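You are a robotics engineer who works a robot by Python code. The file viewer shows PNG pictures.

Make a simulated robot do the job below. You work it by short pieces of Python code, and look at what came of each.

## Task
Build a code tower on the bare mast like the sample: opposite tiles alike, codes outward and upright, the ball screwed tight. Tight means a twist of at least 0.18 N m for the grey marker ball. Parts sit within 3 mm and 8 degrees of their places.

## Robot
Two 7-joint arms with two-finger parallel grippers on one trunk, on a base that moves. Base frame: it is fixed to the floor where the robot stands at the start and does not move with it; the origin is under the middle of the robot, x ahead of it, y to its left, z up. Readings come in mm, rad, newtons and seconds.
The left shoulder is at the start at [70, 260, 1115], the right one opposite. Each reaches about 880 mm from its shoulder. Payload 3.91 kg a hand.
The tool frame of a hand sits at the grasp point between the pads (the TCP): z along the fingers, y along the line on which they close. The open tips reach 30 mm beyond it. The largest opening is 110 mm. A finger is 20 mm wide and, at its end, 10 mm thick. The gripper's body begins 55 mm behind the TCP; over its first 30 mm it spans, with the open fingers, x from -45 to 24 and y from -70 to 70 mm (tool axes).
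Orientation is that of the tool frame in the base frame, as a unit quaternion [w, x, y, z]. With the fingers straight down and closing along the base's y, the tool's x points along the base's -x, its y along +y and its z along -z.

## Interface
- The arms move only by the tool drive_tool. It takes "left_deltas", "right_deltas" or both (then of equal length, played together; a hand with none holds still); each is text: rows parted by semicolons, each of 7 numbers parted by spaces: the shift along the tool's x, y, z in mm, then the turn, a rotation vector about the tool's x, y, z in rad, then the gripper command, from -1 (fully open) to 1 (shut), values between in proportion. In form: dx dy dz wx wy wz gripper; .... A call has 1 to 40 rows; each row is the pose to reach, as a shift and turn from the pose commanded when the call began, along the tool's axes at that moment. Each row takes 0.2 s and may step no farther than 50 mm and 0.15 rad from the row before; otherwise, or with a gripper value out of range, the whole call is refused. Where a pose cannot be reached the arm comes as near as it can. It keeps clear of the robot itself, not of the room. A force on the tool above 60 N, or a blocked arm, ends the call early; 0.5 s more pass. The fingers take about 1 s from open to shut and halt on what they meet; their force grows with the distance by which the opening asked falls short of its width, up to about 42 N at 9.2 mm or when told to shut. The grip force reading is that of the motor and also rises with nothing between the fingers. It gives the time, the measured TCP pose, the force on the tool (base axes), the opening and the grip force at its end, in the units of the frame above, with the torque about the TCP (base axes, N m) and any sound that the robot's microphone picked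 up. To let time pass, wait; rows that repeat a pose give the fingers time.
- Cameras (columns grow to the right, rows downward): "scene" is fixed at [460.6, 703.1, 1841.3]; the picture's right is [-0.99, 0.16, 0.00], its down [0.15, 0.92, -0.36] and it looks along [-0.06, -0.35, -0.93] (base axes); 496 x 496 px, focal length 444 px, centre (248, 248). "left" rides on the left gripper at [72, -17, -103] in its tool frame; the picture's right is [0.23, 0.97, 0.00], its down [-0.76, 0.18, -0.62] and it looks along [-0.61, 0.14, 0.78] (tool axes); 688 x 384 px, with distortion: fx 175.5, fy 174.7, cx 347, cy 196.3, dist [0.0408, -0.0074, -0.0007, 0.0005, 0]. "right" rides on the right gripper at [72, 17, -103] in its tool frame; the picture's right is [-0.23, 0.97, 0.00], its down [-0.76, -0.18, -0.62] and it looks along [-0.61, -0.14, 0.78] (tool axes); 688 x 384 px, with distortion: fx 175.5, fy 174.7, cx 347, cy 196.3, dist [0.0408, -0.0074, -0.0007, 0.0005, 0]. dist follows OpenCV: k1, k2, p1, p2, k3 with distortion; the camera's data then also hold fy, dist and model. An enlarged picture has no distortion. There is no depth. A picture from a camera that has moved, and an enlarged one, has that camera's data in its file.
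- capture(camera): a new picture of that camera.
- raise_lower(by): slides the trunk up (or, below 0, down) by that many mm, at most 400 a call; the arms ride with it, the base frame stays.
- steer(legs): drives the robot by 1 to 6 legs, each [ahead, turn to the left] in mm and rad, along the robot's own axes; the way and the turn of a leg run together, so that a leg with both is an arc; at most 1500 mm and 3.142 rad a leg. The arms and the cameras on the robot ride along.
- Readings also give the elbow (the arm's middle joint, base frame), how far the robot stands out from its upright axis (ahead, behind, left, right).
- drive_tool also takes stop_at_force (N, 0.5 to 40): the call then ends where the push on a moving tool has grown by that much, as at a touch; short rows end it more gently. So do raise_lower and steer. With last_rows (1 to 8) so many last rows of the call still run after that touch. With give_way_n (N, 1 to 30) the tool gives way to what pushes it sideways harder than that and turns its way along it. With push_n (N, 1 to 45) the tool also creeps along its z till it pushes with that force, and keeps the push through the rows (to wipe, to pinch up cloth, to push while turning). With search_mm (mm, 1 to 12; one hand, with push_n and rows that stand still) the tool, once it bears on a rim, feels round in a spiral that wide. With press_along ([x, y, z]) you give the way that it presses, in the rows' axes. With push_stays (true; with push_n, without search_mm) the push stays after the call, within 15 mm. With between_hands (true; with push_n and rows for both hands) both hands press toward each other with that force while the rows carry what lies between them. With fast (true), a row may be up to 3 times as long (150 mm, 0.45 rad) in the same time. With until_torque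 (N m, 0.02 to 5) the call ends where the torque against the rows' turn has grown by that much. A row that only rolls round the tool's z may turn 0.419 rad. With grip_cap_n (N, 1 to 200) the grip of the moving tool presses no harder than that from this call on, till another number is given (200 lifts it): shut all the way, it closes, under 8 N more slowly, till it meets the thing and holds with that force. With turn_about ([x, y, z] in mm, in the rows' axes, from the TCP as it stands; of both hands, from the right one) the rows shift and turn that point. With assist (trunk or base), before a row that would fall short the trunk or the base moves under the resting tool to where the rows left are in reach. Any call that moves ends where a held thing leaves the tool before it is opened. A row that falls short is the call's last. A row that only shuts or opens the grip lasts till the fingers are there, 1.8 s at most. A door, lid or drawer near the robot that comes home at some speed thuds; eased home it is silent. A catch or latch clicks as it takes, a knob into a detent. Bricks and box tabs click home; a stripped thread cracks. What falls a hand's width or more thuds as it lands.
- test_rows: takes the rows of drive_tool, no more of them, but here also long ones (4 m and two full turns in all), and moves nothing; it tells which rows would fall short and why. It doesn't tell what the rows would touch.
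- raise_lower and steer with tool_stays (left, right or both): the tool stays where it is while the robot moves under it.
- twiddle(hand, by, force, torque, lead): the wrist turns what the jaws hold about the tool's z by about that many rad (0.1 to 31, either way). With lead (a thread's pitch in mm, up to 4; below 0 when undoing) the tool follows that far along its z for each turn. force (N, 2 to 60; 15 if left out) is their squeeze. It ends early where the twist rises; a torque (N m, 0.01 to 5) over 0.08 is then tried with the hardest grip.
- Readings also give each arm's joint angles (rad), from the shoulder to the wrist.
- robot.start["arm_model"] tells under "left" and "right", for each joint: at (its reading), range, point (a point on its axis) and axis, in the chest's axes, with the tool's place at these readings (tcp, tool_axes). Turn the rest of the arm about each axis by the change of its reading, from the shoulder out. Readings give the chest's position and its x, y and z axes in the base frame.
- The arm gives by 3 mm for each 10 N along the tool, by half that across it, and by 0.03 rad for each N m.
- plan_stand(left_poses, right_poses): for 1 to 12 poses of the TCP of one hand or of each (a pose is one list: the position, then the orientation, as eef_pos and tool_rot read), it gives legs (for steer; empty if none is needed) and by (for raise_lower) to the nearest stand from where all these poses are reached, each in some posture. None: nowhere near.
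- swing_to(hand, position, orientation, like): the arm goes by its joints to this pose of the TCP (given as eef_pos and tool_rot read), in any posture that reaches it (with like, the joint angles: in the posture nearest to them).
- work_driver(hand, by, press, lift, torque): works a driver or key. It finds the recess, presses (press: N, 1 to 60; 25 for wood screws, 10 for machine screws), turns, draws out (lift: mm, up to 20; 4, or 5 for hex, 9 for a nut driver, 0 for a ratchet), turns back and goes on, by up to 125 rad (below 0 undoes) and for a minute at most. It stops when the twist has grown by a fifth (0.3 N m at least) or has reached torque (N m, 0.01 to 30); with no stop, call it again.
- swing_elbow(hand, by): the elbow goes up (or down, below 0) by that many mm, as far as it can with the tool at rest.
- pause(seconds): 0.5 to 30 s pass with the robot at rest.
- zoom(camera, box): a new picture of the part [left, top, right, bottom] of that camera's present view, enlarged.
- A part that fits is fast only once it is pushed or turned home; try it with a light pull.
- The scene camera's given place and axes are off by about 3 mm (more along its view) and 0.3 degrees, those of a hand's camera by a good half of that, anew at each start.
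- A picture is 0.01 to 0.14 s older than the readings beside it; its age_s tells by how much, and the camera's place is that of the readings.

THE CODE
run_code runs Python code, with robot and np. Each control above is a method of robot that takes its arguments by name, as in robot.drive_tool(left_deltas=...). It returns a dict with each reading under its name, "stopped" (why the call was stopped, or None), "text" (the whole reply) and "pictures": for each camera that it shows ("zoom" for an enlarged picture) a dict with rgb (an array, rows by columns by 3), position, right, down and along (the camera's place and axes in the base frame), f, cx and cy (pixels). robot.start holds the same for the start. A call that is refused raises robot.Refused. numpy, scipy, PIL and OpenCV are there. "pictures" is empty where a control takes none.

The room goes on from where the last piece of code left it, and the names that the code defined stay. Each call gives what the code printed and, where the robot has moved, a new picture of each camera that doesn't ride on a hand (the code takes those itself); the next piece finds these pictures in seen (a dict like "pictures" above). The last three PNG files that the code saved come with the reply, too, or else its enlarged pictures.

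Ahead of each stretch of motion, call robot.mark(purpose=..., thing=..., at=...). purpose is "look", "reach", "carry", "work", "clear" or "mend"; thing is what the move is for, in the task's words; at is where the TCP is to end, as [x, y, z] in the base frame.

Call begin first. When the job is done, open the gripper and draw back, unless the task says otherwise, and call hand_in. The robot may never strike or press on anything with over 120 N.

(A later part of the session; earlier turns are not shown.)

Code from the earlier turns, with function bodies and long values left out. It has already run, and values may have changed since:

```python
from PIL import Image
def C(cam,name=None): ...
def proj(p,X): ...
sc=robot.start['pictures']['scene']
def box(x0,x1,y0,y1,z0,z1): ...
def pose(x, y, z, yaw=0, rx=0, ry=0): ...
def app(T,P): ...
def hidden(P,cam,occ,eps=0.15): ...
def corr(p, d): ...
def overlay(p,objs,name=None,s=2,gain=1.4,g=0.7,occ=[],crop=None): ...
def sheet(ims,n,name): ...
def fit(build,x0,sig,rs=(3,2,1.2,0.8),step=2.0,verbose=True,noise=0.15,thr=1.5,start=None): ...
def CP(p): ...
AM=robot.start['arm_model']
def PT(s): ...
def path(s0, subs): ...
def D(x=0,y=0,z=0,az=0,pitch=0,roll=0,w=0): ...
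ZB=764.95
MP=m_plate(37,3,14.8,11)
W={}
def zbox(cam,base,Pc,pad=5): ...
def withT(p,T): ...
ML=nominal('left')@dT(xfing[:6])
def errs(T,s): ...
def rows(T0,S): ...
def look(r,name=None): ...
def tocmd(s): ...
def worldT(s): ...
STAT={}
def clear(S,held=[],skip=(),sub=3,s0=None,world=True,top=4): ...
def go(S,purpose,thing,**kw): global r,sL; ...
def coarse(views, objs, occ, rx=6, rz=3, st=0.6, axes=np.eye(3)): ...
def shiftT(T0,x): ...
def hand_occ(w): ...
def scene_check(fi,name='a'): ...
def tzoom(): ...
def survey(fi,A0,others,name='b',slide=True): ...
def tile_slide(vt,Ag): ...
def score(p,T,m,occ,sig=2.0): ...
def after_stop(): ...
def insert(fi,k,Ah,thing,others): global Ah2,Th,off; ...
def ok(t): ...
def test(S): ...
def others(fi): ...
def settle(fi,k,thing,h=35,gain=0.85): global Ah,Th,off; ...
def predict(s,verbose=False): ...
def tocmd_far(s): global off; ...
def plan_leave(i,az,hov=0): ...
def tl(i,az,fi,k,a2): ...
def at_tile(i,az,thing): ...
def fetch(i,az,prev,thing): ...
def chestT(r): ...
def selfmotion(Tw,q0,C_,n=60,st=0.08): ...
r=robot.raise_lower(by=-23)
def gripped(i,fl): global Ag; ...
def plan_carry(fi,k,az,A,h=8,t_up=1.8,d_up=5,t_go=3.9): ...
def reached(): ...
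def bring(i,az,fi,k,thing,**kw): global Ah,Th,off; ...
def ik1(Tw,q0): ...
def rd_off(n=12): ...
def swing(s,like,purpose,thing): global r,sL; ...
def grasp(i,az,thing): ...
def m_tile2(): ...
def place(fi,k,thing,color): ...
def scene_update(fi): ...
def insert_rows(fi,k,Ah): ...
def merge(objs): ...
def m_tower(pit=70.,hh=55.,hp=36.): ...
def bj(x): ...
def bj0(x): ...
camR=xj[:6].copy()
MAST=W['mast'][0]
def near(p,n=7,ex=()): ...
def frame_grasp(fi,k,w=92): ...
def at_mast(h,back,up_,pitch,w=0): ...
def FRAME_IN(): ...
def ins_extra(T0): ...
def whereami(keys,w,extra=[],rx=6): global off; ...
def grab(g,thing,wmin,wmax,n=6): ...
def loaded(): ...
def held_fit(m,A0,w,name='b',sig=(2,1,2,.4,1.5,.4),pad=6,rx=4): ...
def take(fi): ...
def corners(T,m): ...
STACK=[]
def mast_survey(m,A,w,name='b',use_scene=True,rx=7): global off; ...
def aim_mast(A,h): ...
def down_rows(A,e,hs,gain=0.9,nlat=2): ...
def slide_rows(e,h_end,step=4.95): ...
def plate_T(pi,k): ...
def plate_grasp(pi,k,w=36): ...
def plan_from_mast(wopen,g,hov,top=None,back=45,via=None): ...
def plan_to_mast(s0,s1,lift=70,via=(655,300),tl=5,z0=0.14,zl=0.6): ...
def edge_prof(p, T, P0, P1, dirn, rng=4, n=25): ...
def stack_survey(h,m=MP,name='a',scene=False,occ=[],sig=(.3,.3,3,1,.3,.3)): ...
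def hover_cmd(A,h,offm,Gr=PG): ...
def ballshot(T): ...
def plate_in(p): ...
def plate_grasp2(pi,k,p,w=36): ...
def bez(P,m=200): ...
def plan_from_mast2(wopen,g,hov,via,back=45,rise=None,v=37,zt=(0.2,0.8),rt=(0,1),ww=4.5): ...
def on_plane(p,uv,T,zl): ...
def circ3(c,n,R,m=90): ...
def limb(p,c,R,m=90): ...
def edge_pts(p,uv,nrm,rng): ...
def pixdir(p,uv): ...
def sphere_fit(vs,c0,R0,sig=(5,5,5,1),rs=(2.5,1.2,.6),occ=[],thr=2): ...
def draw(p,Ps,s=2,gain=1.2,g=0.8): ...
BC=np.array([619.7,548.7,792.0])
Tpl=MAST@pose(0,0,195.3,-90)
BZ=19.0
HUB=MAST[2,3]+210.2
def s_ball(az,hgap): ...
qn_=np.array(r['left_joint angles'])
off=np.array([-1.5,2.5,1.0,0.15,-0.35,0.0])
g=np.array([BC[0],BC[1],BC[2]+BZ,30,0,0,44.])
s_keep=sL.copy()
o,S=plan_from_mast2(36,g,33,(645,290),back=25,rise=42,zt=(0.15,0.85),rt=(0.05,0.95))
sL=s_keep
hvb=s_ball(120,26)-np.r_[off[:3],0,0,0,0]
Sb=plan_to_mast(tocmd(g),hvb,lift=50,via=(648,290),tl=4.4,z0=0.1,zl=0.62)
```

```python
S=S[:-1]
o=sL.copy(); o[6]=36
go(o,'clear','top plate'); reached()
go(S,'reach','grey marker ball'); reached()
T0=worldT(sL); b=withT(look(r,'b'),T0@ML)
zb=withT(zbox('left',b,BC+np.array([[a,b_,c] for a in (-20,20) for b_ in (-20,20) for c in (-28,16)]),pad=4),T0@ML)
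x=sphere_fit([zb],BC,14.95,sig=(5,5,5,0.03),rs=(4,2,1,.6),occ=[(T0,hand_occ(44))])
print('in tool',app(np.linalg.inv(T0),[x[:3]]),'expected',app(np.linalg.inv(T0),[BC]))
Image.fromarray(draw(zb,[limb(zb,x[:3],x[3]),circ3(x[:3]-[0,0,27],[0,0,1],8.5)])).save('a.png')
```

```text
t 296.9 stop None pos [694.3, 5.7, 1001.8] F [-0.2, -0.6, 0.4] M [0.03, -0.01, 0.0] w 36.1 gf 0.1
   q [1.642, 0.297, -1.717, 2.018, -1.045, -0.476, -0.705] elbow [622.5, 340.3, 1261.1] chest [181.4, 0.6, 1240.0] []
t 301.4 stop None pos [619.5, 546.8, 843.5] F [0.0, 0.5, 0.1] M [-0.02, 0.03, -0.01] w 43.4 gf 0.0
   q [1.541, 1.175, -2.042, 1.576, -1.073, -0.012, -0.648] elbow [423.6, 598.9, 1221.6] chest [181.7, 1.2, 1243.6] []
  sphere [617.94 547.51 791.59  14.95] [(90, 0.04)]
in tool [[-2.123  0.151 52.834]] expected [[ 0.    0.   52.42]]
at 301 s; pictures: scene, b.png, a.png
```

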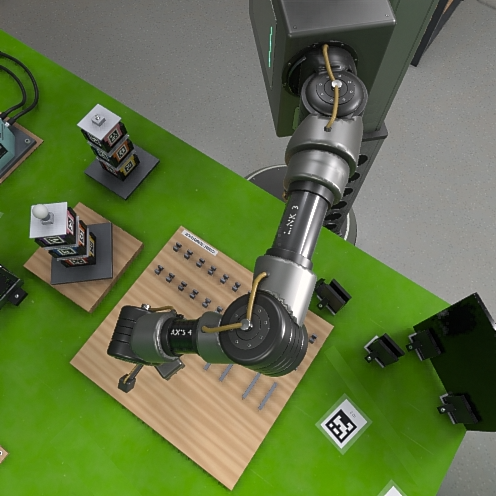

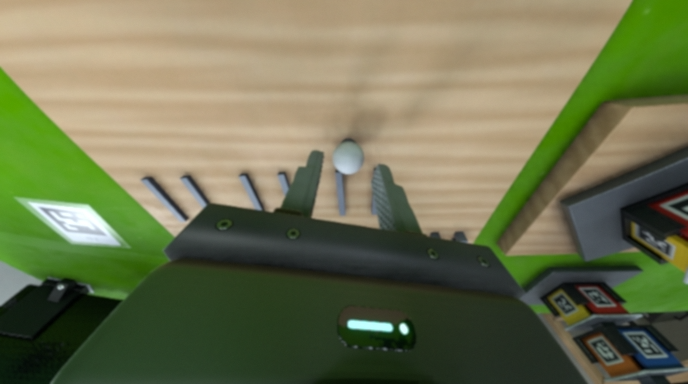

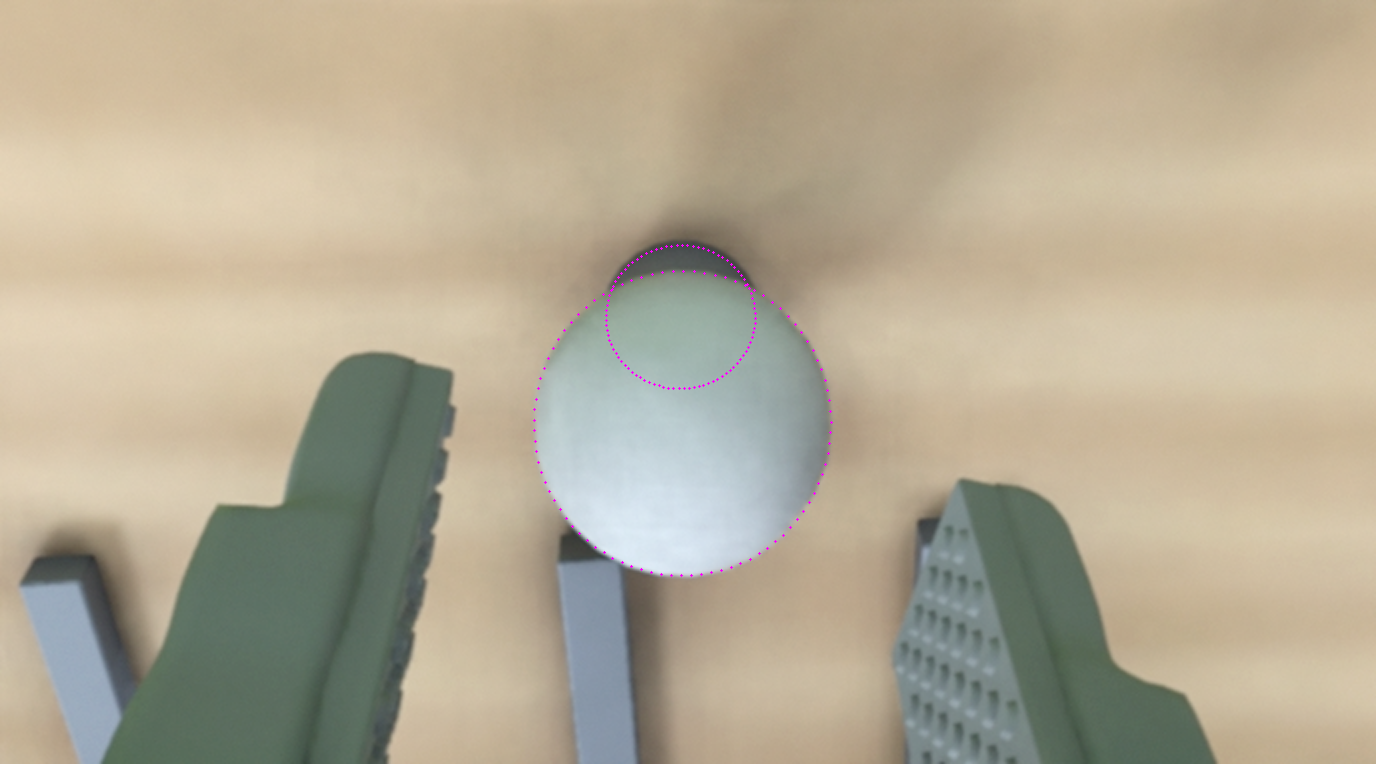

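```python
pt=app(np.linalg.inv(T0),[x[:3]])[0]
off[:3]+=BC-x[:3]; off[2]=1.0
g=np.array([BC[0],BC[1],BC[2]+BZ,30,0,0,44.]); gc=tocmd(g); d=gc-sL; d[6]=0; d[:2]*=0.85; print(d)
A=path(sL,[(0,4,d*[0,0,1,0,0,0,0]),(0,3,d*[1,1,0,1,1,1,0])]); test(A)
go(A,'reach','grey marker ball'); reached()
def ball_in_hand(w,c=(0,0,BZ),name='a',R=14.95):
    b=withT(look(r),ML); c=np.array(c,float)
    z=withT(zbox('left',b,c+np.array([[a,b_,k] for a in (-18,18) for b_ in (-18,18) for k in (-16,30)]),pad=3),ML)
    x=sphere_fit([z],c,R,sig=(5,5,5,0.03),rs=(3,1.5,1,.6),occ=[(np.eye(4),hand_occ(w))]); ball_in_hand.z=z
    if name: Image.fromarray(draw(z,[limb(z,x[:3],x[3]),circ3(x[:3]+[0,0,27],[0,0,1],9)])).save(name+'.png')
    return x[:3]
pb=ball_in_hand(44)
```

```text
[ -1.498  -1.014 -33.42    0.      0.      0.      0.   ]
t 302.6 stop None pos [617.4, 543.6, 809.8] F [0.0, 0.4, -0.4] M [0.0, -0.01, 0.0] w 43.4 gf 0.0
   q [1.452, 1.141, -2.047, 1.525, -0.986, -0.023, -0.661] elbow [430.6, 593.7, 1206.2] chest [181.6, 1.3, 1243.6] []
  sphere [-0.65 -0.61 18.92 14.95] [(90, 0.05)]
at 303 s; pictures: scene, a.png
```

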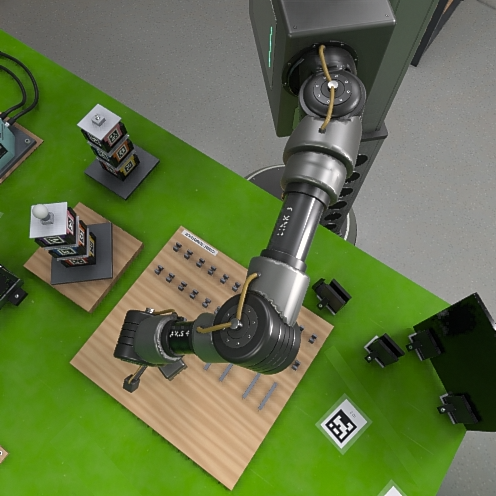

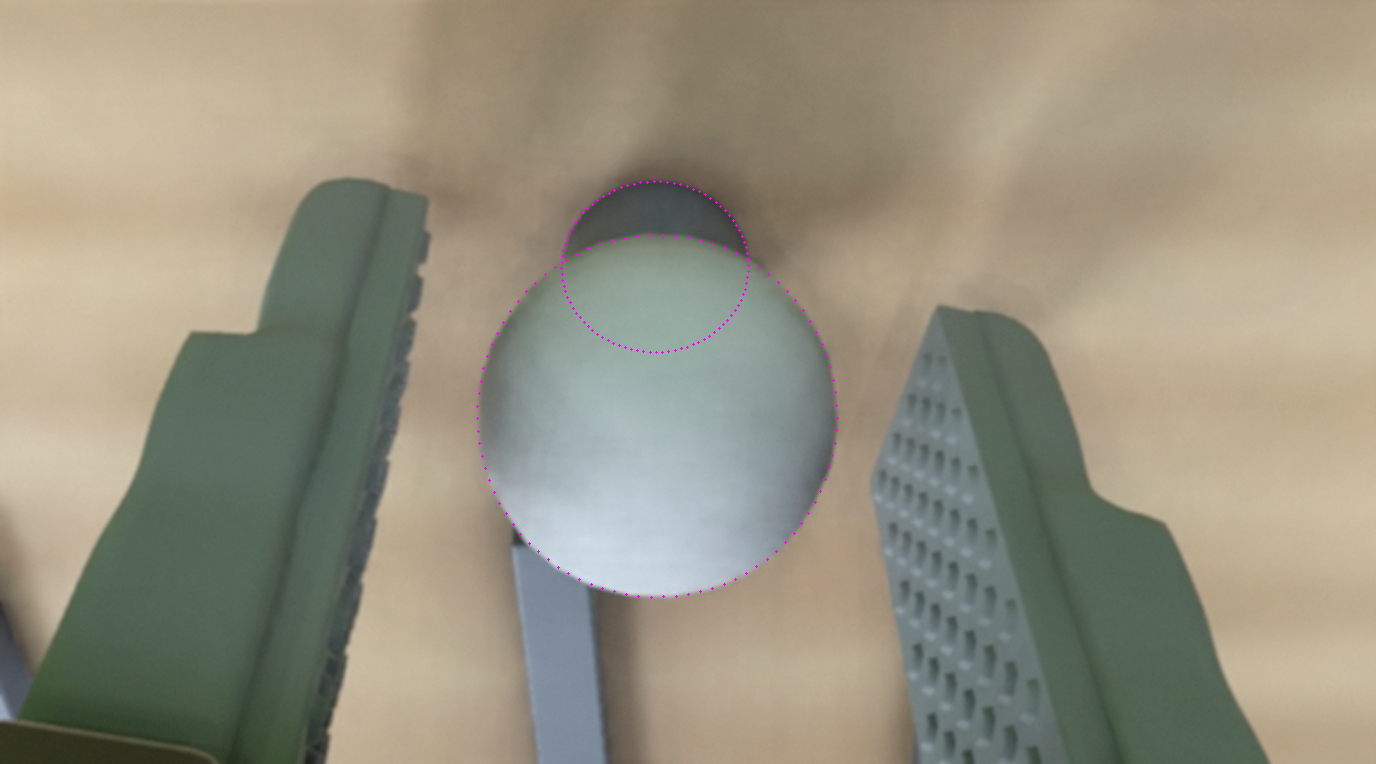

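```python
Rw=PT(sL)[:3,:3]; sh=Rw@np.array([-0.5,-0.6,0]); a=sL+D(*sh); a[6]=36; c=a.copy(); c[6]=0
go(np.vstack([a,c]),'reach','grey marker ball'); reached()
pb=ball_in_hand(r['left_grip_width']+0.5)
```

```text
t 303.6 stop None pos [617.0, 544.2, 811.8] F [0.3, 0.0, 1.2] M [-0.04, 0.02, 0.0] w 26.6 gf 42.3
   q [1.454, 1.145, -2.047, 1.529, -0.99, -0.023, -0.661] elbow [428.1, 594.0, 1211.4] chest [181.7, 1.3, 1243.6] []
  sphere [ 0.02  0.16 19.63 14.95] [(64, 0.05)]
at 304 s; pictures: scene, a.png
```

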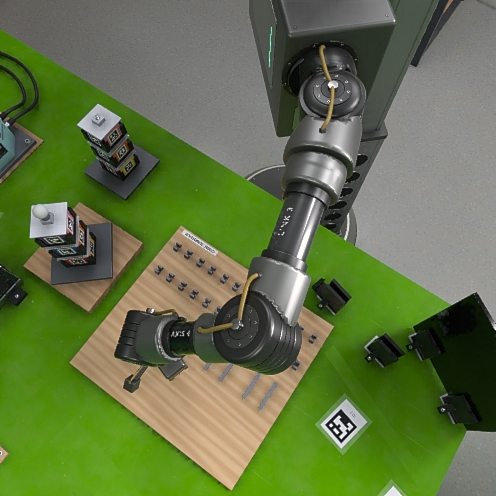

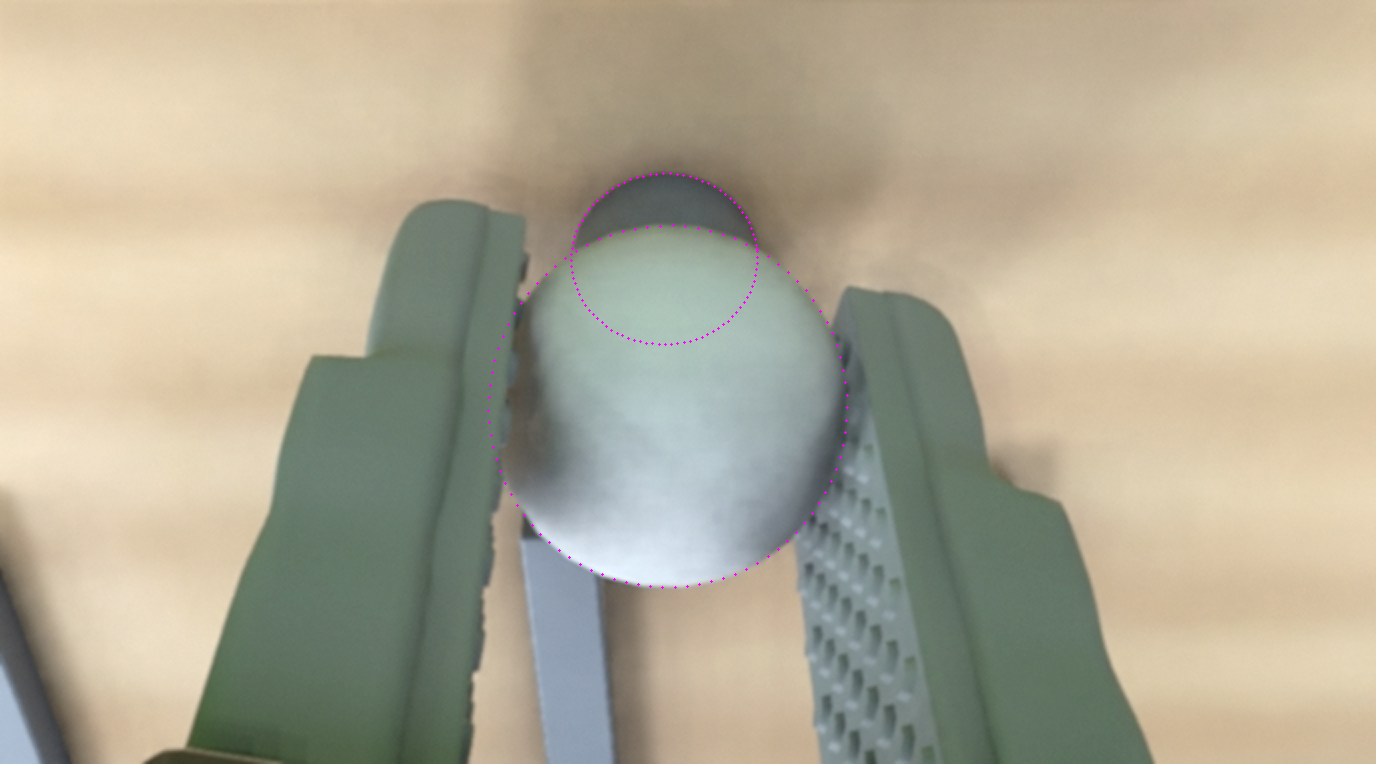

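```python
STAT.pop('ball'); BZ=19.6
HB=[box(-15,15,-15,15,BZ-15,BZ+15),box(-9,9,-9,9,BZ,BZ+27)]
OFFM=[-0.7,1.6,0.3,0.15,-0.3,0.0]
off=np.array(OFFM); hvb=tocmd(s_ball(120,25)); print(hvb)
S=plan_to_mast(sL,hvb,lift=50,via=(648,290),tl=4.4,z0=0.1,zl=0.62)
Sw=S.copy(); Sw[:,6]=27; print(np.round(S[:,:4],1)); c=clear(Sw,held=[(np.eye(4),HB)],top=8); print(c); test(S)
assert min(d[0] for k,d in c if d[1]>2.1)>10
go(S,'carry','grey marker ball'); reached()
pb=ball_in_hand(r['left_grip_width']+0.5,name=None)
b=look(r,'b'); T0=worldT(sL); b=withT(b,T0@ML)
zt=withT(zbox('left',b,np.vstack([corners(*STACK[-1]),app(T0,[[0,0,0]])]),pad=5),T0@ML)
br=C('right'); br['cam']='right'; cr=corr(br,camR)
zr=zbox('right',cr,np.vstack([corners(*STACK[-1]),app(T0,[[0,0,-10]])]),pad=4)
sheet([overlay(zt,[STACK[-1]],None,s=1.4),overlay(corr(zr,camR),[STACK[-1]],None,s=1.4)],2,'a')
```

```text
[ 702.71     0.264 1050.822  120.       0.02     0.335    0.   ]
[[ 619.   545.5  812.    30. ]
 [ 619.   545.5  822.7   30. ]
 [ 619.   545.3  840.5   30. ]
 [ 619.3  540.9  855.    30.7]
 [ 620.4  525.3  859.9   33.4]
 [ 622.7  497.6  862.1   38.5]
 [ 625.8  464.1  869.9   45.7]
 [ 629.3  430.3  885.5   53.6]
 [ 633.3  396.6  907.5   61.5]
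 [ 637.6  362.8  932.7   69.5]
 [ 642.2  329.1  958.    77.4]
 [ 647.2  295.5  983.4   85.4]
 [ 652.4  261.9 1008.2   93.3]
 [ 658.   228.4 1029.2  101.2]
 [ 663.8  194.9 1043.1  108.9]
 [ 669.9  161.4 1049.5  114.9]
 [ 676.2  128.  1050.8  118.5]
 [ 682.8   94.7 1050.8  119.9]
 [ 689.6   61.4 1050.8  120. ]
 [ 696.1   30.7 1050.8  120. ]
 [ 700.6    9.8 1050.8  120. ]
 [ 702.5    1.3 1050.8  120. ]
 [ 702.7    0.3 1050.8  120. ]]
[(('load', 'board'), (0.7, 0.0)), (('load', 'table'), (6.1, 0.0)), (('load', 'stud'), (9.2, 22.0)), (('load', 'rail1'), (12.0, 0.0)), (('hand', 'rail0'), (14.7, 0.0)), (('hand', 'board'), (17.3, 0.0)), (('load', 'rail0'), (18.6, 0.0)), (('hand', 'rail1'), (20.6, 0.0))]
Traceback (most recent call last):
  File "code141", line 7, in <module>
    assert min(d[0] for k,d in c if d[1]>2.1)>10
           ^^^^^^^^^^^^^^^^^^^^^^^^^^^^^^^^^^^^^
AssertionError
at 304 s; pictures: scene
```

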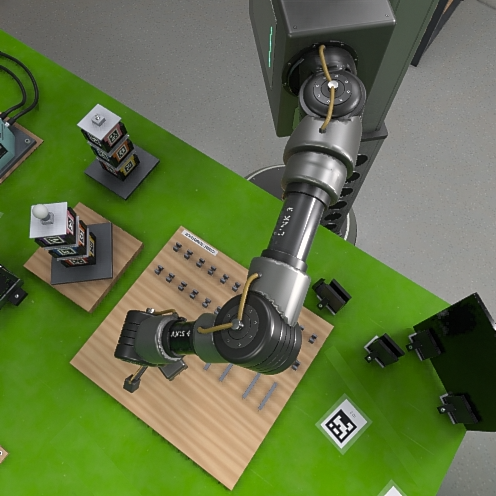

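```python
go(S,'carry','grey marker ball'); reached()
pb=ball_in_hand(r['left_grip_width']+0.5,name=None)
b=look(r,'b'); T0=worldT(sL); b=withT(b,T0@ML)
zt=withT(zbox('left',b,np.vstack([corners(*STACK[-1]),app(T0,[[0,0,0]])]),pad=5),T0@ML)
br=C('right'); br['cam']='right'; cr=corr(br,camR)
zr=zbox('right',cr,np.vstack([corners(*STACK[-1]),app(T0,[[0,0,-10]])]),pad=4)
sheet([overlay(zt,[STACK[-1]],None,s=1.4),overlay(corr(zr,camR),[STACK[-1]],None,s=1.4)],2,'a')
```

```text
t 308.5 stop None pos [699.7, -0.2, 1050.8] F [-0.3, -0.3, 0.5] M [0.03, 0.01, -0.03] w 26.6 gf 42.2
   q [1.951, -0.045, -1.927, 1.497, -1.225, 0.414, 2.061] elbow [607.3, 216.2, 1374.4] chest [181.8, 1.1, 1243.7] []
  sphere [ 0.06  0.18 19.42 14.95] [(64, 0.06)]
at 309 s; pictures: scene, b.png, a.png
```

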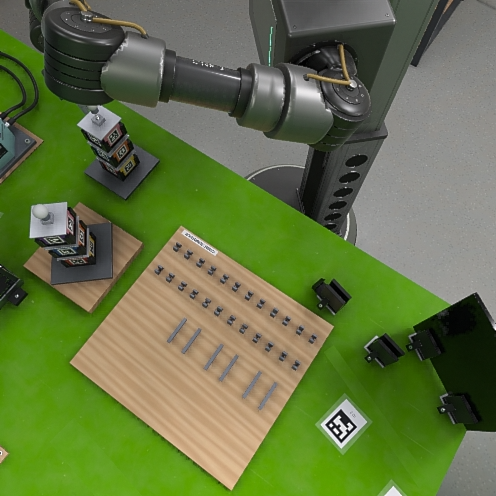

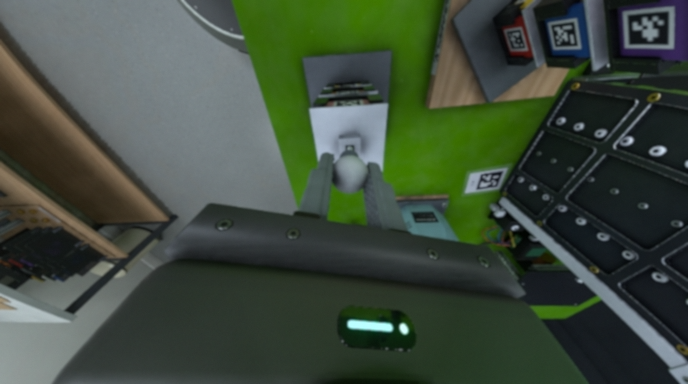

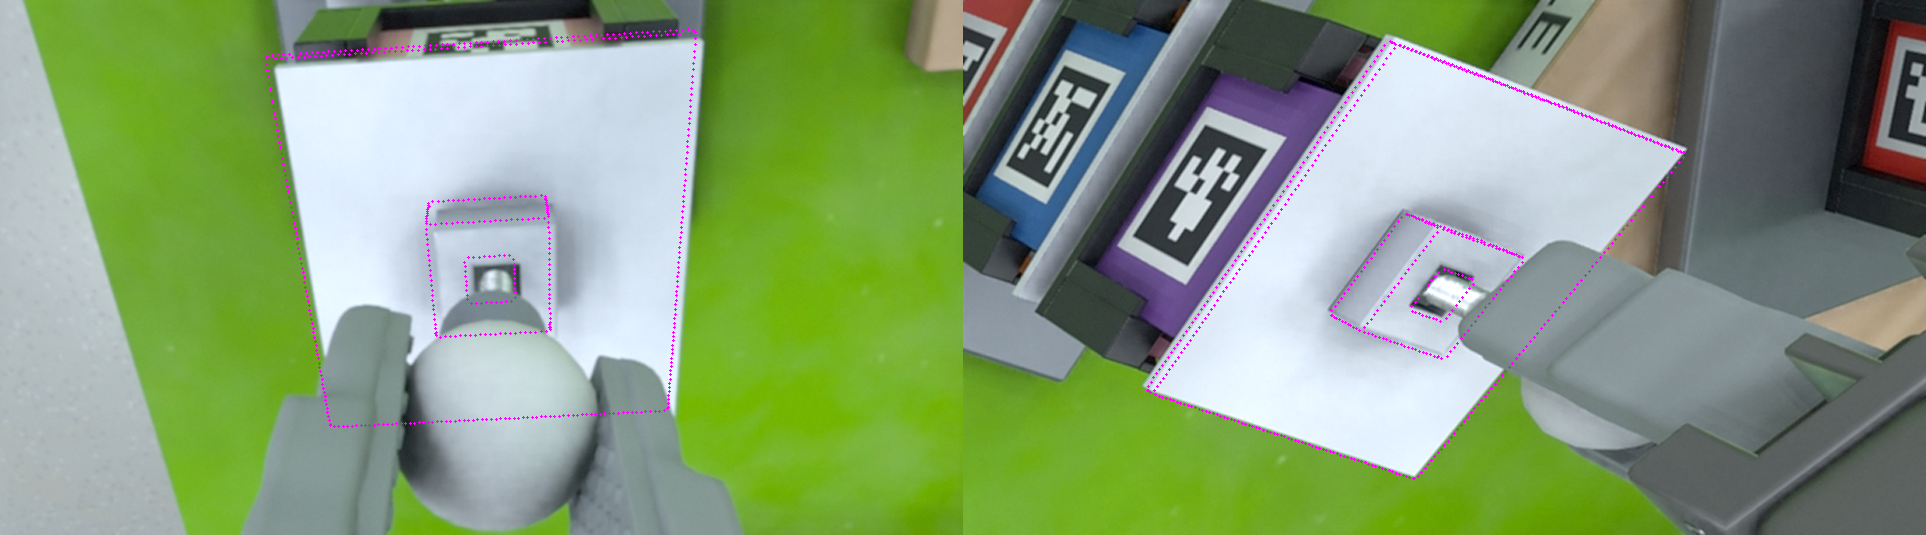

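```python
def hand_at_tower(w,cb,name='a',rx=4):
    T0=worldT(sL); b=withT(look(r),T0@ML); ob=[tuple(W['mast']),tuple(W['sample'])]+STACK; n=len(ob)
    base=app(MAST,[[a,b_,0] for a in (-60,60) for b_ in (-60,60)])
    V=[(zbox('left',b,corners(*STACK[-1]),pad=5),[n-1]),(zbox('left',b,base,pad=4),[0,2,4,6]),(zbox('left',b,app(W['sample'][0],[[a,b_,z] for a in (-37,37) for b_ in (-37,37) for z in (0,140)])),[1])]
    V=[dict(v,only=o) for v,o in V if v is not None]
    hb=[box(cb[0]-15,cb[0]+15,cb[1]-15,cb[1]+15,cb[2]-13,cb[2]+13),box(cb[0]-9.5,cb[0]+9.5,cb[1]-9.5,cb[1]+9.5,cb[2],cb[2]+27.5)]
    def bd(x):
        T=shiftT(T0,x[:6]); bd.T=T; o2=list(ob); o2[-1]=(ob[-1][0]@pose(x[6],x[7],x[8],x[9]),MP); return [withT(v,T@ML) for v in V],o2,[(T,hand_occ(w)+hb)]
    v,o_,oc=bd(np.zeros(10)); s=-coarse(v[:2],o_,oc,rx=rx,rz=2,st=0.5)
    x=fit(bd,np.r_[s,np.zeros(7)],[1.5,1.5,1.5,.3,.3,.3,.3,.3,.3,1.5],rs=(1.5,1,.7,.5),step=1.5,verbose=False)
    v,o_,oc=bd(x); T=bd.T; print('  n %d med %.2f inl %.2f'%fit.q,[(m_[0],m_[1],len(e),round(float(np.median(np.abs(e))),2)) for m_,e in zip(fit.M,fit.e)],'plate',x[6:],'sd',fit.sd[:6])
    print('  off',errs(T,sL),'was',off)
    if name: sheet([overlay(q,o_,None,s=0.95,occ=oc,gain=1.3,g=0.7) for q in v],3,name)
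    hand_at_tower.b=withT(b,T@ML); hand_at_tower.plate=o_[-1][0]; return T
T=hand_at_tower(27,pb)
nb=app(T,[pb+[0,0,27]])[0]; print('neck bottom rel. mast axis',nb-MAST[:3,3],'tool z',T[:3,2])
b=hand_at_tower.b; M0=MAST[:3,3]
zs_=withT(zbox('left',b,M0+np.array([[a,b_,c] for a in (-10,10) for b_ in (-10,10) for c in (210,240)]),pad=1),T@ML)
Ps_=[circ3(M0+[0,0,h],[0,0,1],3,40) for h in (210,217,223)]+[circ3(nb,T[:3,2],9),limb(zs_,app(T,[pb])[0],14.95)]
zc_=CP(zbox('scene',CP(sc),M0+np.array([[a,b_,c] for a in (-16,16) for b_ in (-16,16) for c in (198,262)]),pad=2))
sheet([draw(zs_,Ps_,s=1.6),draw(zc_,Ps_[:4],s=1.6)],2,'b')
```

```text
n 1330 med 0.19 inl 0.84 [(0, 7, 207, 0.18), (1, 0, 94, 0.15), (1, 2, 95, 0.16), (1, 4, 108, 0.27), (1, 6, 182, 0.14), (2, 1, 644, 0.19)] plate [-0.375  0.466  0.571  0.894] sd [0.066 0.064 0.06  0.015 0.017 0.01 ]
  off [-2.897  2.68   2.579  0.051 -0.088 -0.116] was [-0.7   1.6   0.3   0.15 -0.3   0.  ]
neck bottom rel. mast axis [ -2.242   1.145 237.663] tool z [-0.004 -0.002 -1.   ]
at 309 s; pictures: a.png
```

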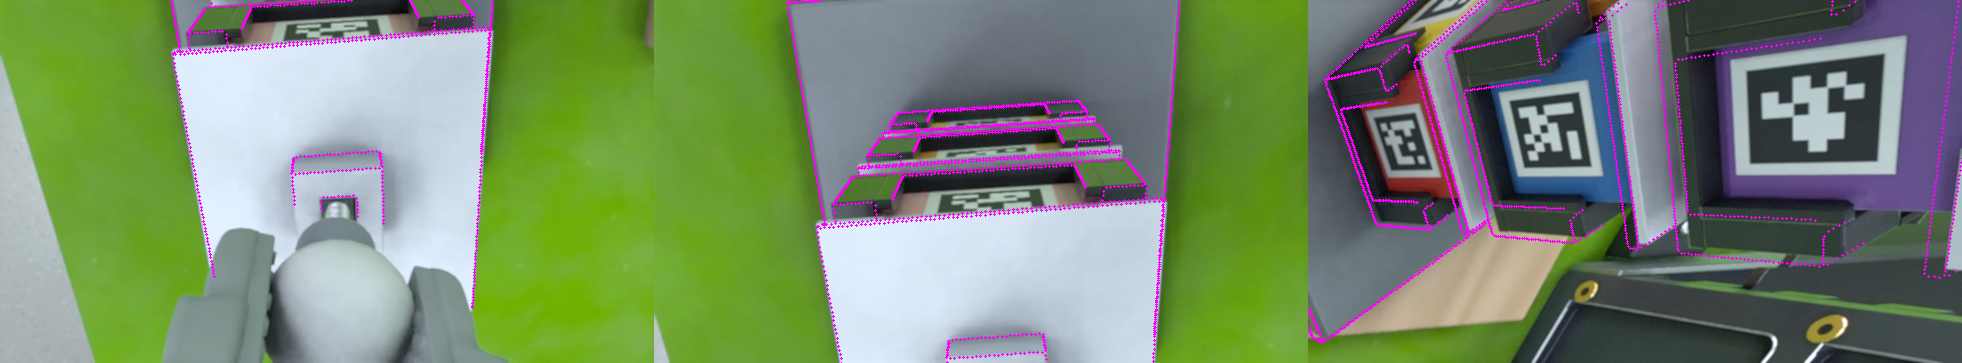

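```python
Image.fromarray(draw(zs_,Ps_,s=1.8)).save('a.png')
Image.fromarray(draw(zc_,Ps_[:4]+[limb(zc_,app(T,[pb])[0],14.95)],s=2.2,gain=1.3,g=0.7)).save('b.png')
br=C('right'); br['cam']='right'; cr=corr(br,camR)
zr=corr(zbox('right',cr,M0+np.array([[a,b_,c] for a in (-16,16) for b_ in (-16,16) for c in (198,285)]),pad=2),camR)
im=draw(zr,Ps_[:4]+[limb(zr,app(T,[pb])[0],14.95)]+[app(hand_at_tower.plate,np.linspace(e_[0],e_[1],20)) for e_ in MP['edges']],s=2,gain=1.1,g=0.8); Image.fromarray(im).save('c.png')
```

```text
at 309 s; pictures: a.png, b.png, c.png
```

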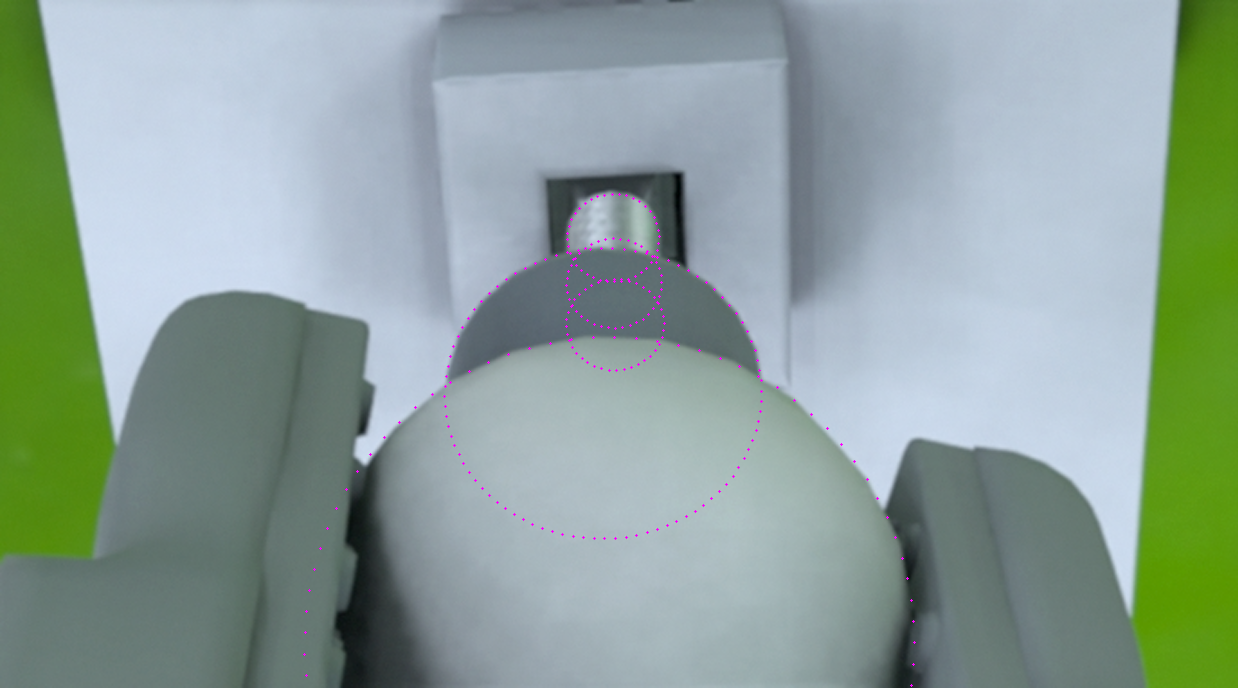

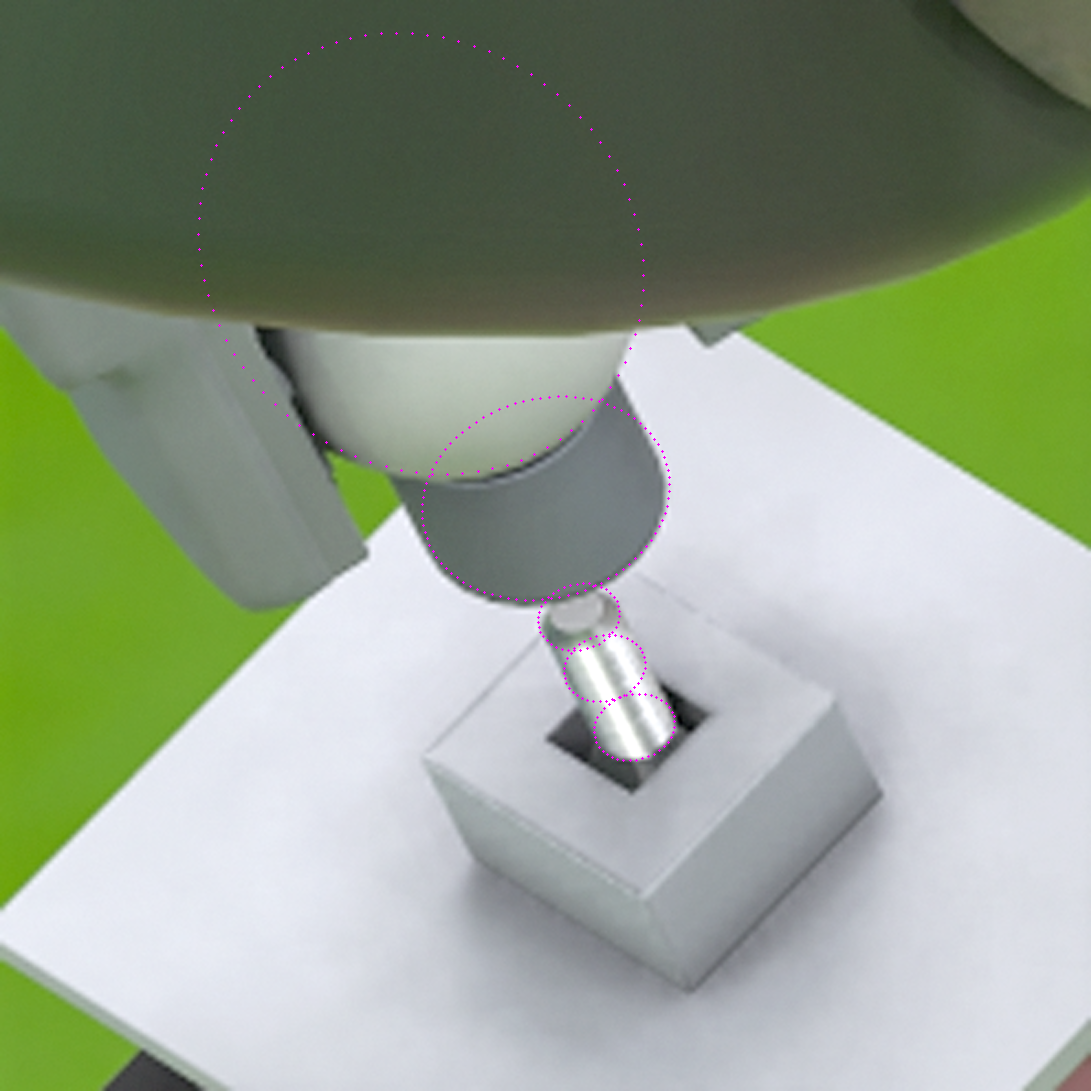

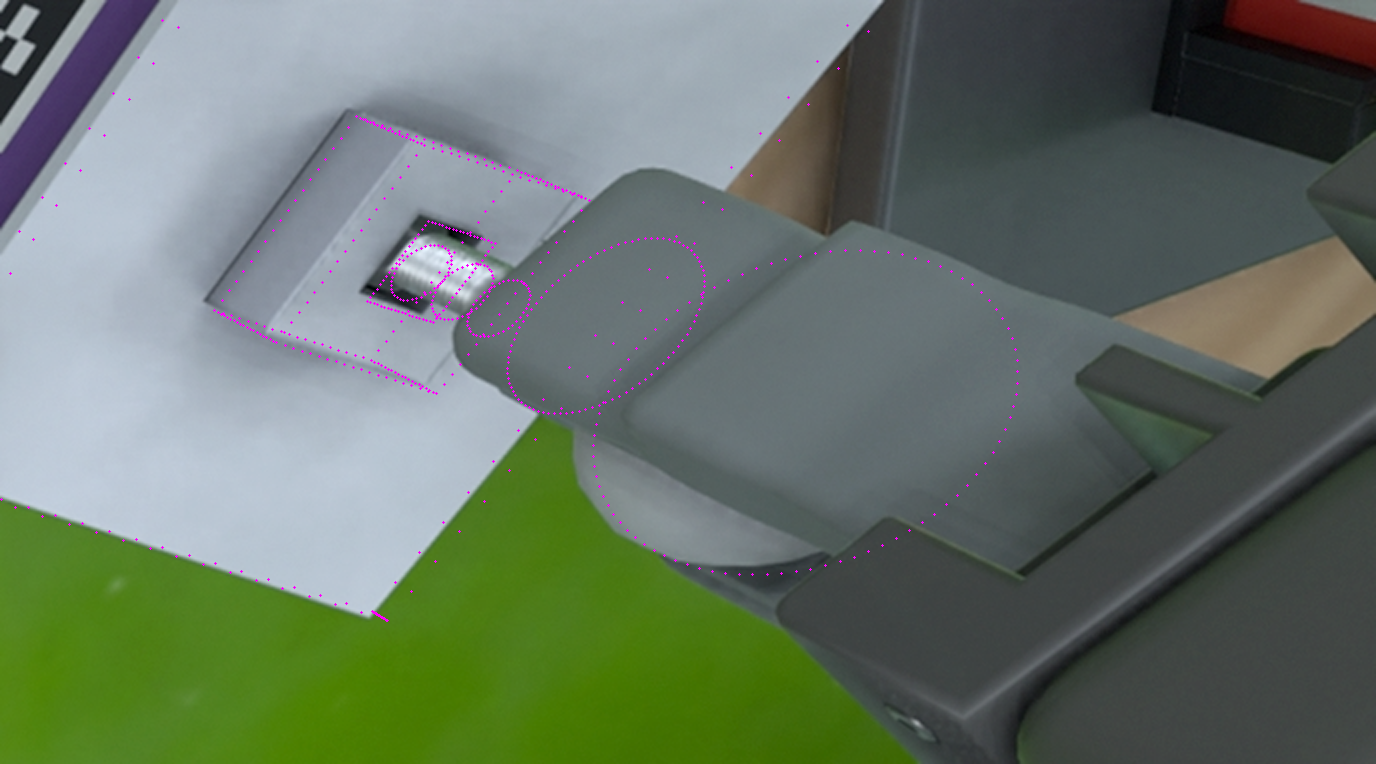

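```python
def arc_model(p,P,T,keep):
    uv=proj(p,P); k=keep(uv); Pl=app(np.linalg.inv(T),P)
    E_=[np.array([Pl[i],Pl[(i+1)%len(P)]]) for i in range(len(P)) if k[i] and k[(i+1)%len(P)]]
    return dict(edges=E_,boxes=[box(0,.01,0,.01,-60,-59.99)])
cw=app(T,[pb])[0]
mR=arc_model(zr,limb(zr,cw,14.95,60),T,lambda uv:(uv[:,1]*2>445+(uv[:,0]*2-600)*0.5)&(uv[:,0]*2<800))
mS1=arc_model(zc_,circ3(nb,T[:3,2],9,40),T,lambda uv:(uv[:,1]*2.2>560-(uv[:,0]*2.2-430)*0.35)&(np.abs(uv[:,0]*2.2-575)>35))
mS2=arc_model(zc_,limb(zc_,cw,14.95,60),T,lambda uv:(uv[:,1]*2.2>345)&(uv[:,0]*2.2>335))
print(len(mR['edges']),len(mS1['edges']),len(mS2['edges']))
Tp0=hand_at_tower.plate; bl=hand_at_tower.b
vL=withT(zbox('left',bl,corners(*STACK[-1]),pad=5),T@ML); vL2=withT(zbox('left',bl,app(MAST,[[a,b_,0] for a in (-60,60) for b_ in (-60,60)]),pad=4),T@ML)
vR=corr(zbox('right',cr,np.vstack([corners(*STACK[-1]),app(T,[[0,0,0]])]),pad=4),camR); vS=CP(zbox('scene',CP(sc),corners(*STACK[-1]),pad=3))
hb=[box(-13,13,-13,13,pb[2]-12,pb[2]+12),box(-9.5,9.5,-9.5,9.5,pb[2],pb[2]+27.5)]; ocH=[(T,hand_occ(27)+hb)]
fx=[tuple(W['mast'])]+STACK[:-1]; n0=len(fx)
def bd3(x):
    Th=shiftT(T,x[:6]); bd3.T=Th; Tp=Tp0@pose(*x[6:10]); cR=np.r_[x[10:13],0,0,0]; cS=np.r_[x[13:16],0,0,0]; bd3.Tp=Tp
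    V=[dict(withT(vL,Th@ML),only=[n0],occ=ocH),dict(withT(vL2,Th@ML),only=[0,1,3,5],occ=ocH),dict(corr(vR,cR),only=[n0,5],occ=ocH),dict(corr(vS,cS),only=[n0],occ=ocH),dict(corr(zr,cR),only=[n0+1]),dict(corr(zc_,cS),only=[n0+2,n0+3])]
    return V,fx+[(Tp,MP),(Th,mR),(Th,mS1),(Th,mS2)],[]
x=fit(bd3,np.zeros(16),[2,2,2,.3,.3,.3,.3,.3,.5,1]+[1.5]*3+[1]*3,rs=(2.5,1.8,1.2,.8,.5),step=1.0,verbose=False)
print('  n %d med %.2f inl %.2f'%fit.q,[(m_[0],m_[1],len(e),round(float(np.median(np.abs(e))),2)) for m_,e in zip(fit.M,fit.e)]); print(x)
V,ob,_=bd3(x); T3=bd3.T; print('neck',app(T3,[pb+[0,0,27]])[0]-M0,'plate',bd3.Tp[:3,3]-M0,'off',errs(T3,sL))
sheet([overlay(V[i],[ob[j] for j in js],None,s=1.4,gain=1.1,g=0.8) for i,js in ((4,[n0,n0+1]),(5,[n0,n0+2,n0+3]))],2,'a')
```

```text
15 12 15
  n 2634 med 0.11 inl 0.88 [(0, 6, 347, 0.12), (1, 0, 139, 0.06), (1, 1, 148, 0.2), (1, 3, 165, 0.25), (1, 5, 230, 0.13), (2, 5, 300, 0.32), (2, 6, 625, 0.08), (3, 6, 596, 0.07), (4, 7, 30, 0.28), (5, 8, 24, 0.05), (5, 9, 30, 0.03)]
[ 0.231 -0.854 -1.061  0.159  0.067 -0.105  0.179 -0.556 -0.051 -1.038  2.417 -0.132  2.205 -0.253 -0.996  1.766]
neck [ -2.065   0.421 236.602] plate [ -0.196   0.067 195.82 ] off [-2.666  1.826  1.518  0.21  -0.021 -0.221]
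at 309 s; pictures: a.png
```

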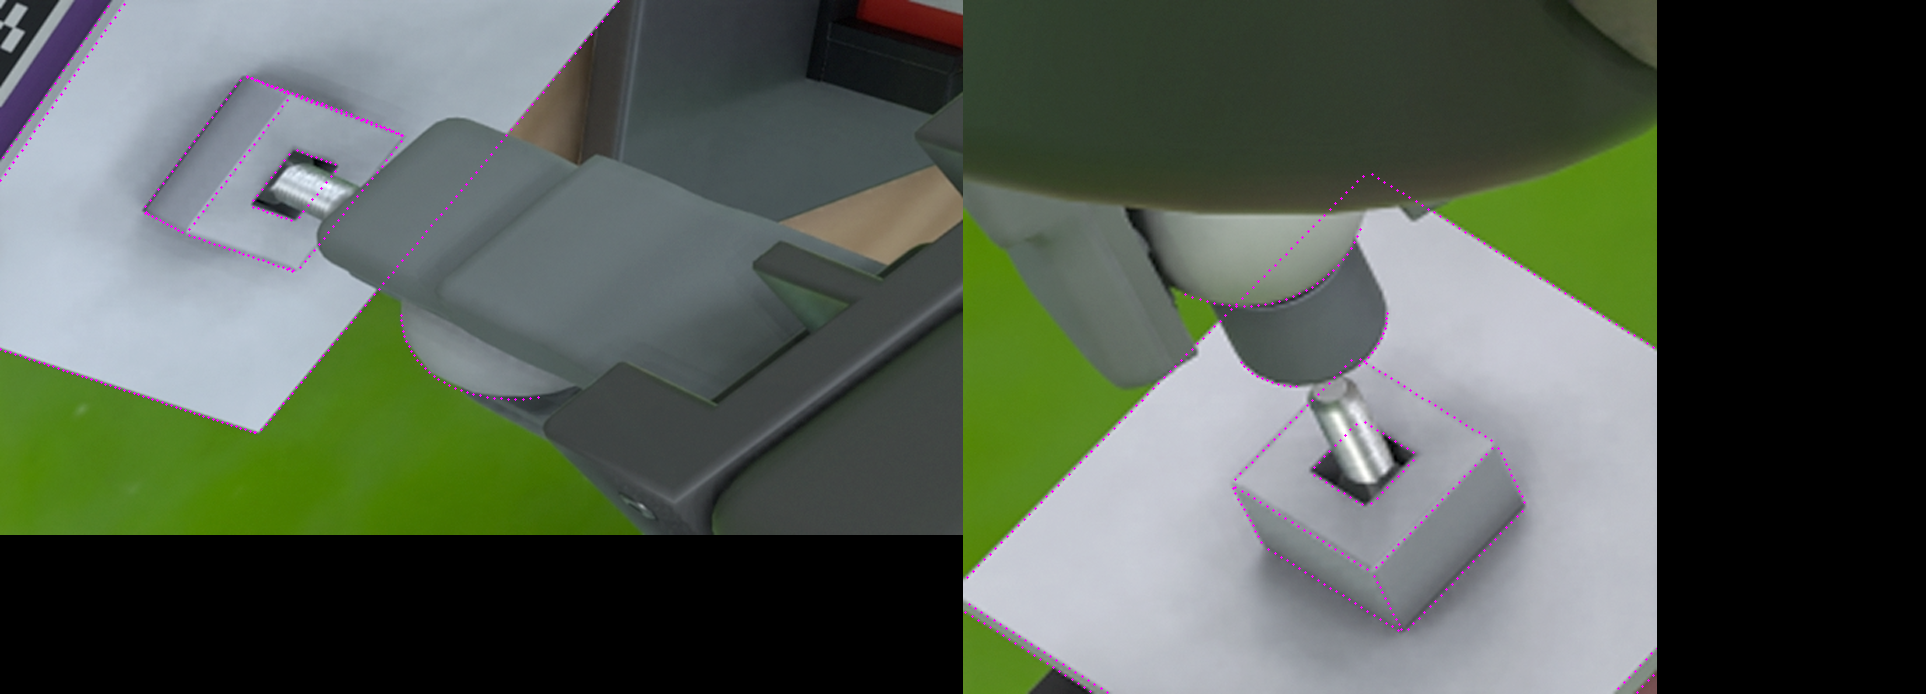

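```python
off=errs(T3,sL); camR2=camR.copy(); 
d=D(1.6,-0.3,-10.6); A=path(sL,[(0,3,d*[0,0,1,0,0,0,0]),(0,2,d*[1,1,0,1,1,1,0])]); test(A)
go(A,'carry','grey marker ball'); reached()
xcam=x[10:16].copy(); TpF=bd3.Tp.copy()
def ball_survey(pb,w=27,name='a',rsph=None,rs=(2,1.4,1,.6)):
    T=worldT(sL); cw=app(T,[pb])[0]; nb=app(T,[pb+[0,0,27]])[0]; bl=withT(look(r),T@ML); br=C('right'); br['cam']='right'; cr=corr(br,camR)
    reg=M0+np.array([[a,b_,c] for a in (-16,16) for b_ in (-16,16) for c in (198,cw[2]-M0[2]+15)])
    vL=withT(zbox('left',bl,corners(*STACK[-1]),pad=5),T@ML); vL2=withT(zbox('left',bl,app(MAST,[[a,b_,0] for a in (-60,60) for b_ in (-60,60)]),pad=4),T@ML)
    vR=corr(zbox('right',cr,corners(*STACK[-1]),pad=4),camR); vS=CP(zbox('scene',CP(sc),corners(*STACK[-1]),pad=3))
    zr=corr(zbox('right',cr,reg,pad=2),camR); zs=CP(zbox('scene',CP(sc),reg,pad=2))
    fo=[(T,hand_occ(w))]; hb=[box(-13,13,-13,13,pb[2]-12,pb[2]+12),box(-9.5,9.5,-9.5,9.5,pb[2],pb[2]+27.5)]; ocH=[(T,hand_occ(w)+hb)]
    def am(p,P,k): 
        k=k&~hidden(P,np.array(p['position']),fo); return arc_model(p,P,T,lambda uv:k)
    L=limb(zr,cw,14.95,60); mR=am(zr,L,np.ones(60,bool))
    P=circ3(nb,T[:3,2],9,40); u=np.array(zs['position'])-nb; u[2]=0; mS1=am(zs,P,((P-nb)@u/np.linalg.norm(u))>0)
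    L=limb(zs,cw,14.95,60); mS2=am(zs,L,L[:,2]<cw[2]-5)
    fx=[tuple(W['mast'])]+STACK[:-1]; n0=len(fx)
    def bd(x):
        Th=shiftT(T,x[:6]); bd.T=Th; Tp=TpF@pose(*x[6:10]); cR=np.r_[x[10:13],0,0,0]; cS=np.r_[x[13:16],0,0,0]; bd.Tp=Tp
        V=[dict(withT(vL,Th@ML),only=[n0],occ=ocH),dict(withT(vL2,Th@ML),only=[0,1,3,5],occ=ocH),dict(corr(vR,cR),only=[n0,5],occ=ocH),dict(corr(vS,cS),only=[n0],occ=ocH),dict(corr(zr,cR),only=[n0+1]),dict(corr(zs,cS),only=[n0+2,n0+3])]
        return V,fx+[(Tp,MP)]+[(Th,m_) for m_ in (mR,mS1,mS2)],[]
    x=fit(bd,np.r_[np.zeros(10),xcam],[1.5,1.5,1.5,.3,.3,.3,.1,.1,.1,.5]+[1]*3+[.3]*3,rs=rs,step=1.0,verbose=False)
    print('  n %d med %.2f inl %.2f'%fit.q,[(m_[0],m_[1],len(e),round(float(np.median(np.abs(e))),2)) for m_,e in zip(fit.M,fit.e)]); print(x)
    V,ob,_=bd(x); T3=bd.T; nb=app(T3,[pb+[0,0,27]])[0]; print('  neck',nb-M0,'plate',bd.Tp[:3,3]-M0,'off',errs(T3,sL),'axis',T3[:3,2])
    st=[circ3(M0+[0,0,h],[0,0,1],3,30) for h in (210,)]+[circ3(nb,T3[:3,2],9,50)]
    zl=withT(zbox('left',withT(bl,T3@ML),reg[[0,2,4,6]],pad=3),T3@ML)
    sheet([overlay(V[4],[ob[n0],ob[n0+1]],None,s=1.3,gain=1.1,g=0.8),overlay(V[5],[ob[n0+2],ob[n0+3]],None,s=1.3,gain=1.1,g=0.8),draw(zl,st,s=1.3)],2,name); ball_survey.V=V; return T3,nb-M0
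pb=ball_in_hand(27,name=None)
T3,e=ball_survey(pb)
```

```text
t 309.5 stop None pos [700.7, -1.4, 1040.2] F [0.1, -0.1, -0.3] M [0.03, 0.01, 0.0] w 26.6 gf 42.0
   q [1.93, -0.047, -1.937, 1.489, -1.216, 0.396, 2.058] elbow [606.0, 215.3, 1364.3] chest [181.6, 0.9, 1243.7] []
  sphere [ 0.01  0.2  19.52 14.95] [(64, 0.05)]
  n 2580 med 0.10 inl 0.86 [(0, 6, 351, 0.11), (1, 0, 134, 0.06), (1, 1, 148, 0.2), (1, 3, 173, 0.24), (1, 5, 264, 0.14), (2, 5, 298, 0.32), (2, 6, 578, 0.08), (3, 6, 550, 0.07), (4, 7, 12, 0.09), (5, 8, 38, 0.06), (5, 9, 34, 0.04)]
[ 0.591  0.551 -0.301 -0.015 -0.002  0.041 -0.027 -0.008 -0.024 -0.005  2.67  -0.25   2.411 -0.271 -0.995  1.841]
  neck [  0.171   0.626 225.596] plate [ -0.221   0.08  195.796] off [-2.075  2.377  1.216  0.195 -0.023 -0.18 ] axis [-0.005  0.001 -1.   ]
at 310 s; pictures: scene, a.png
```

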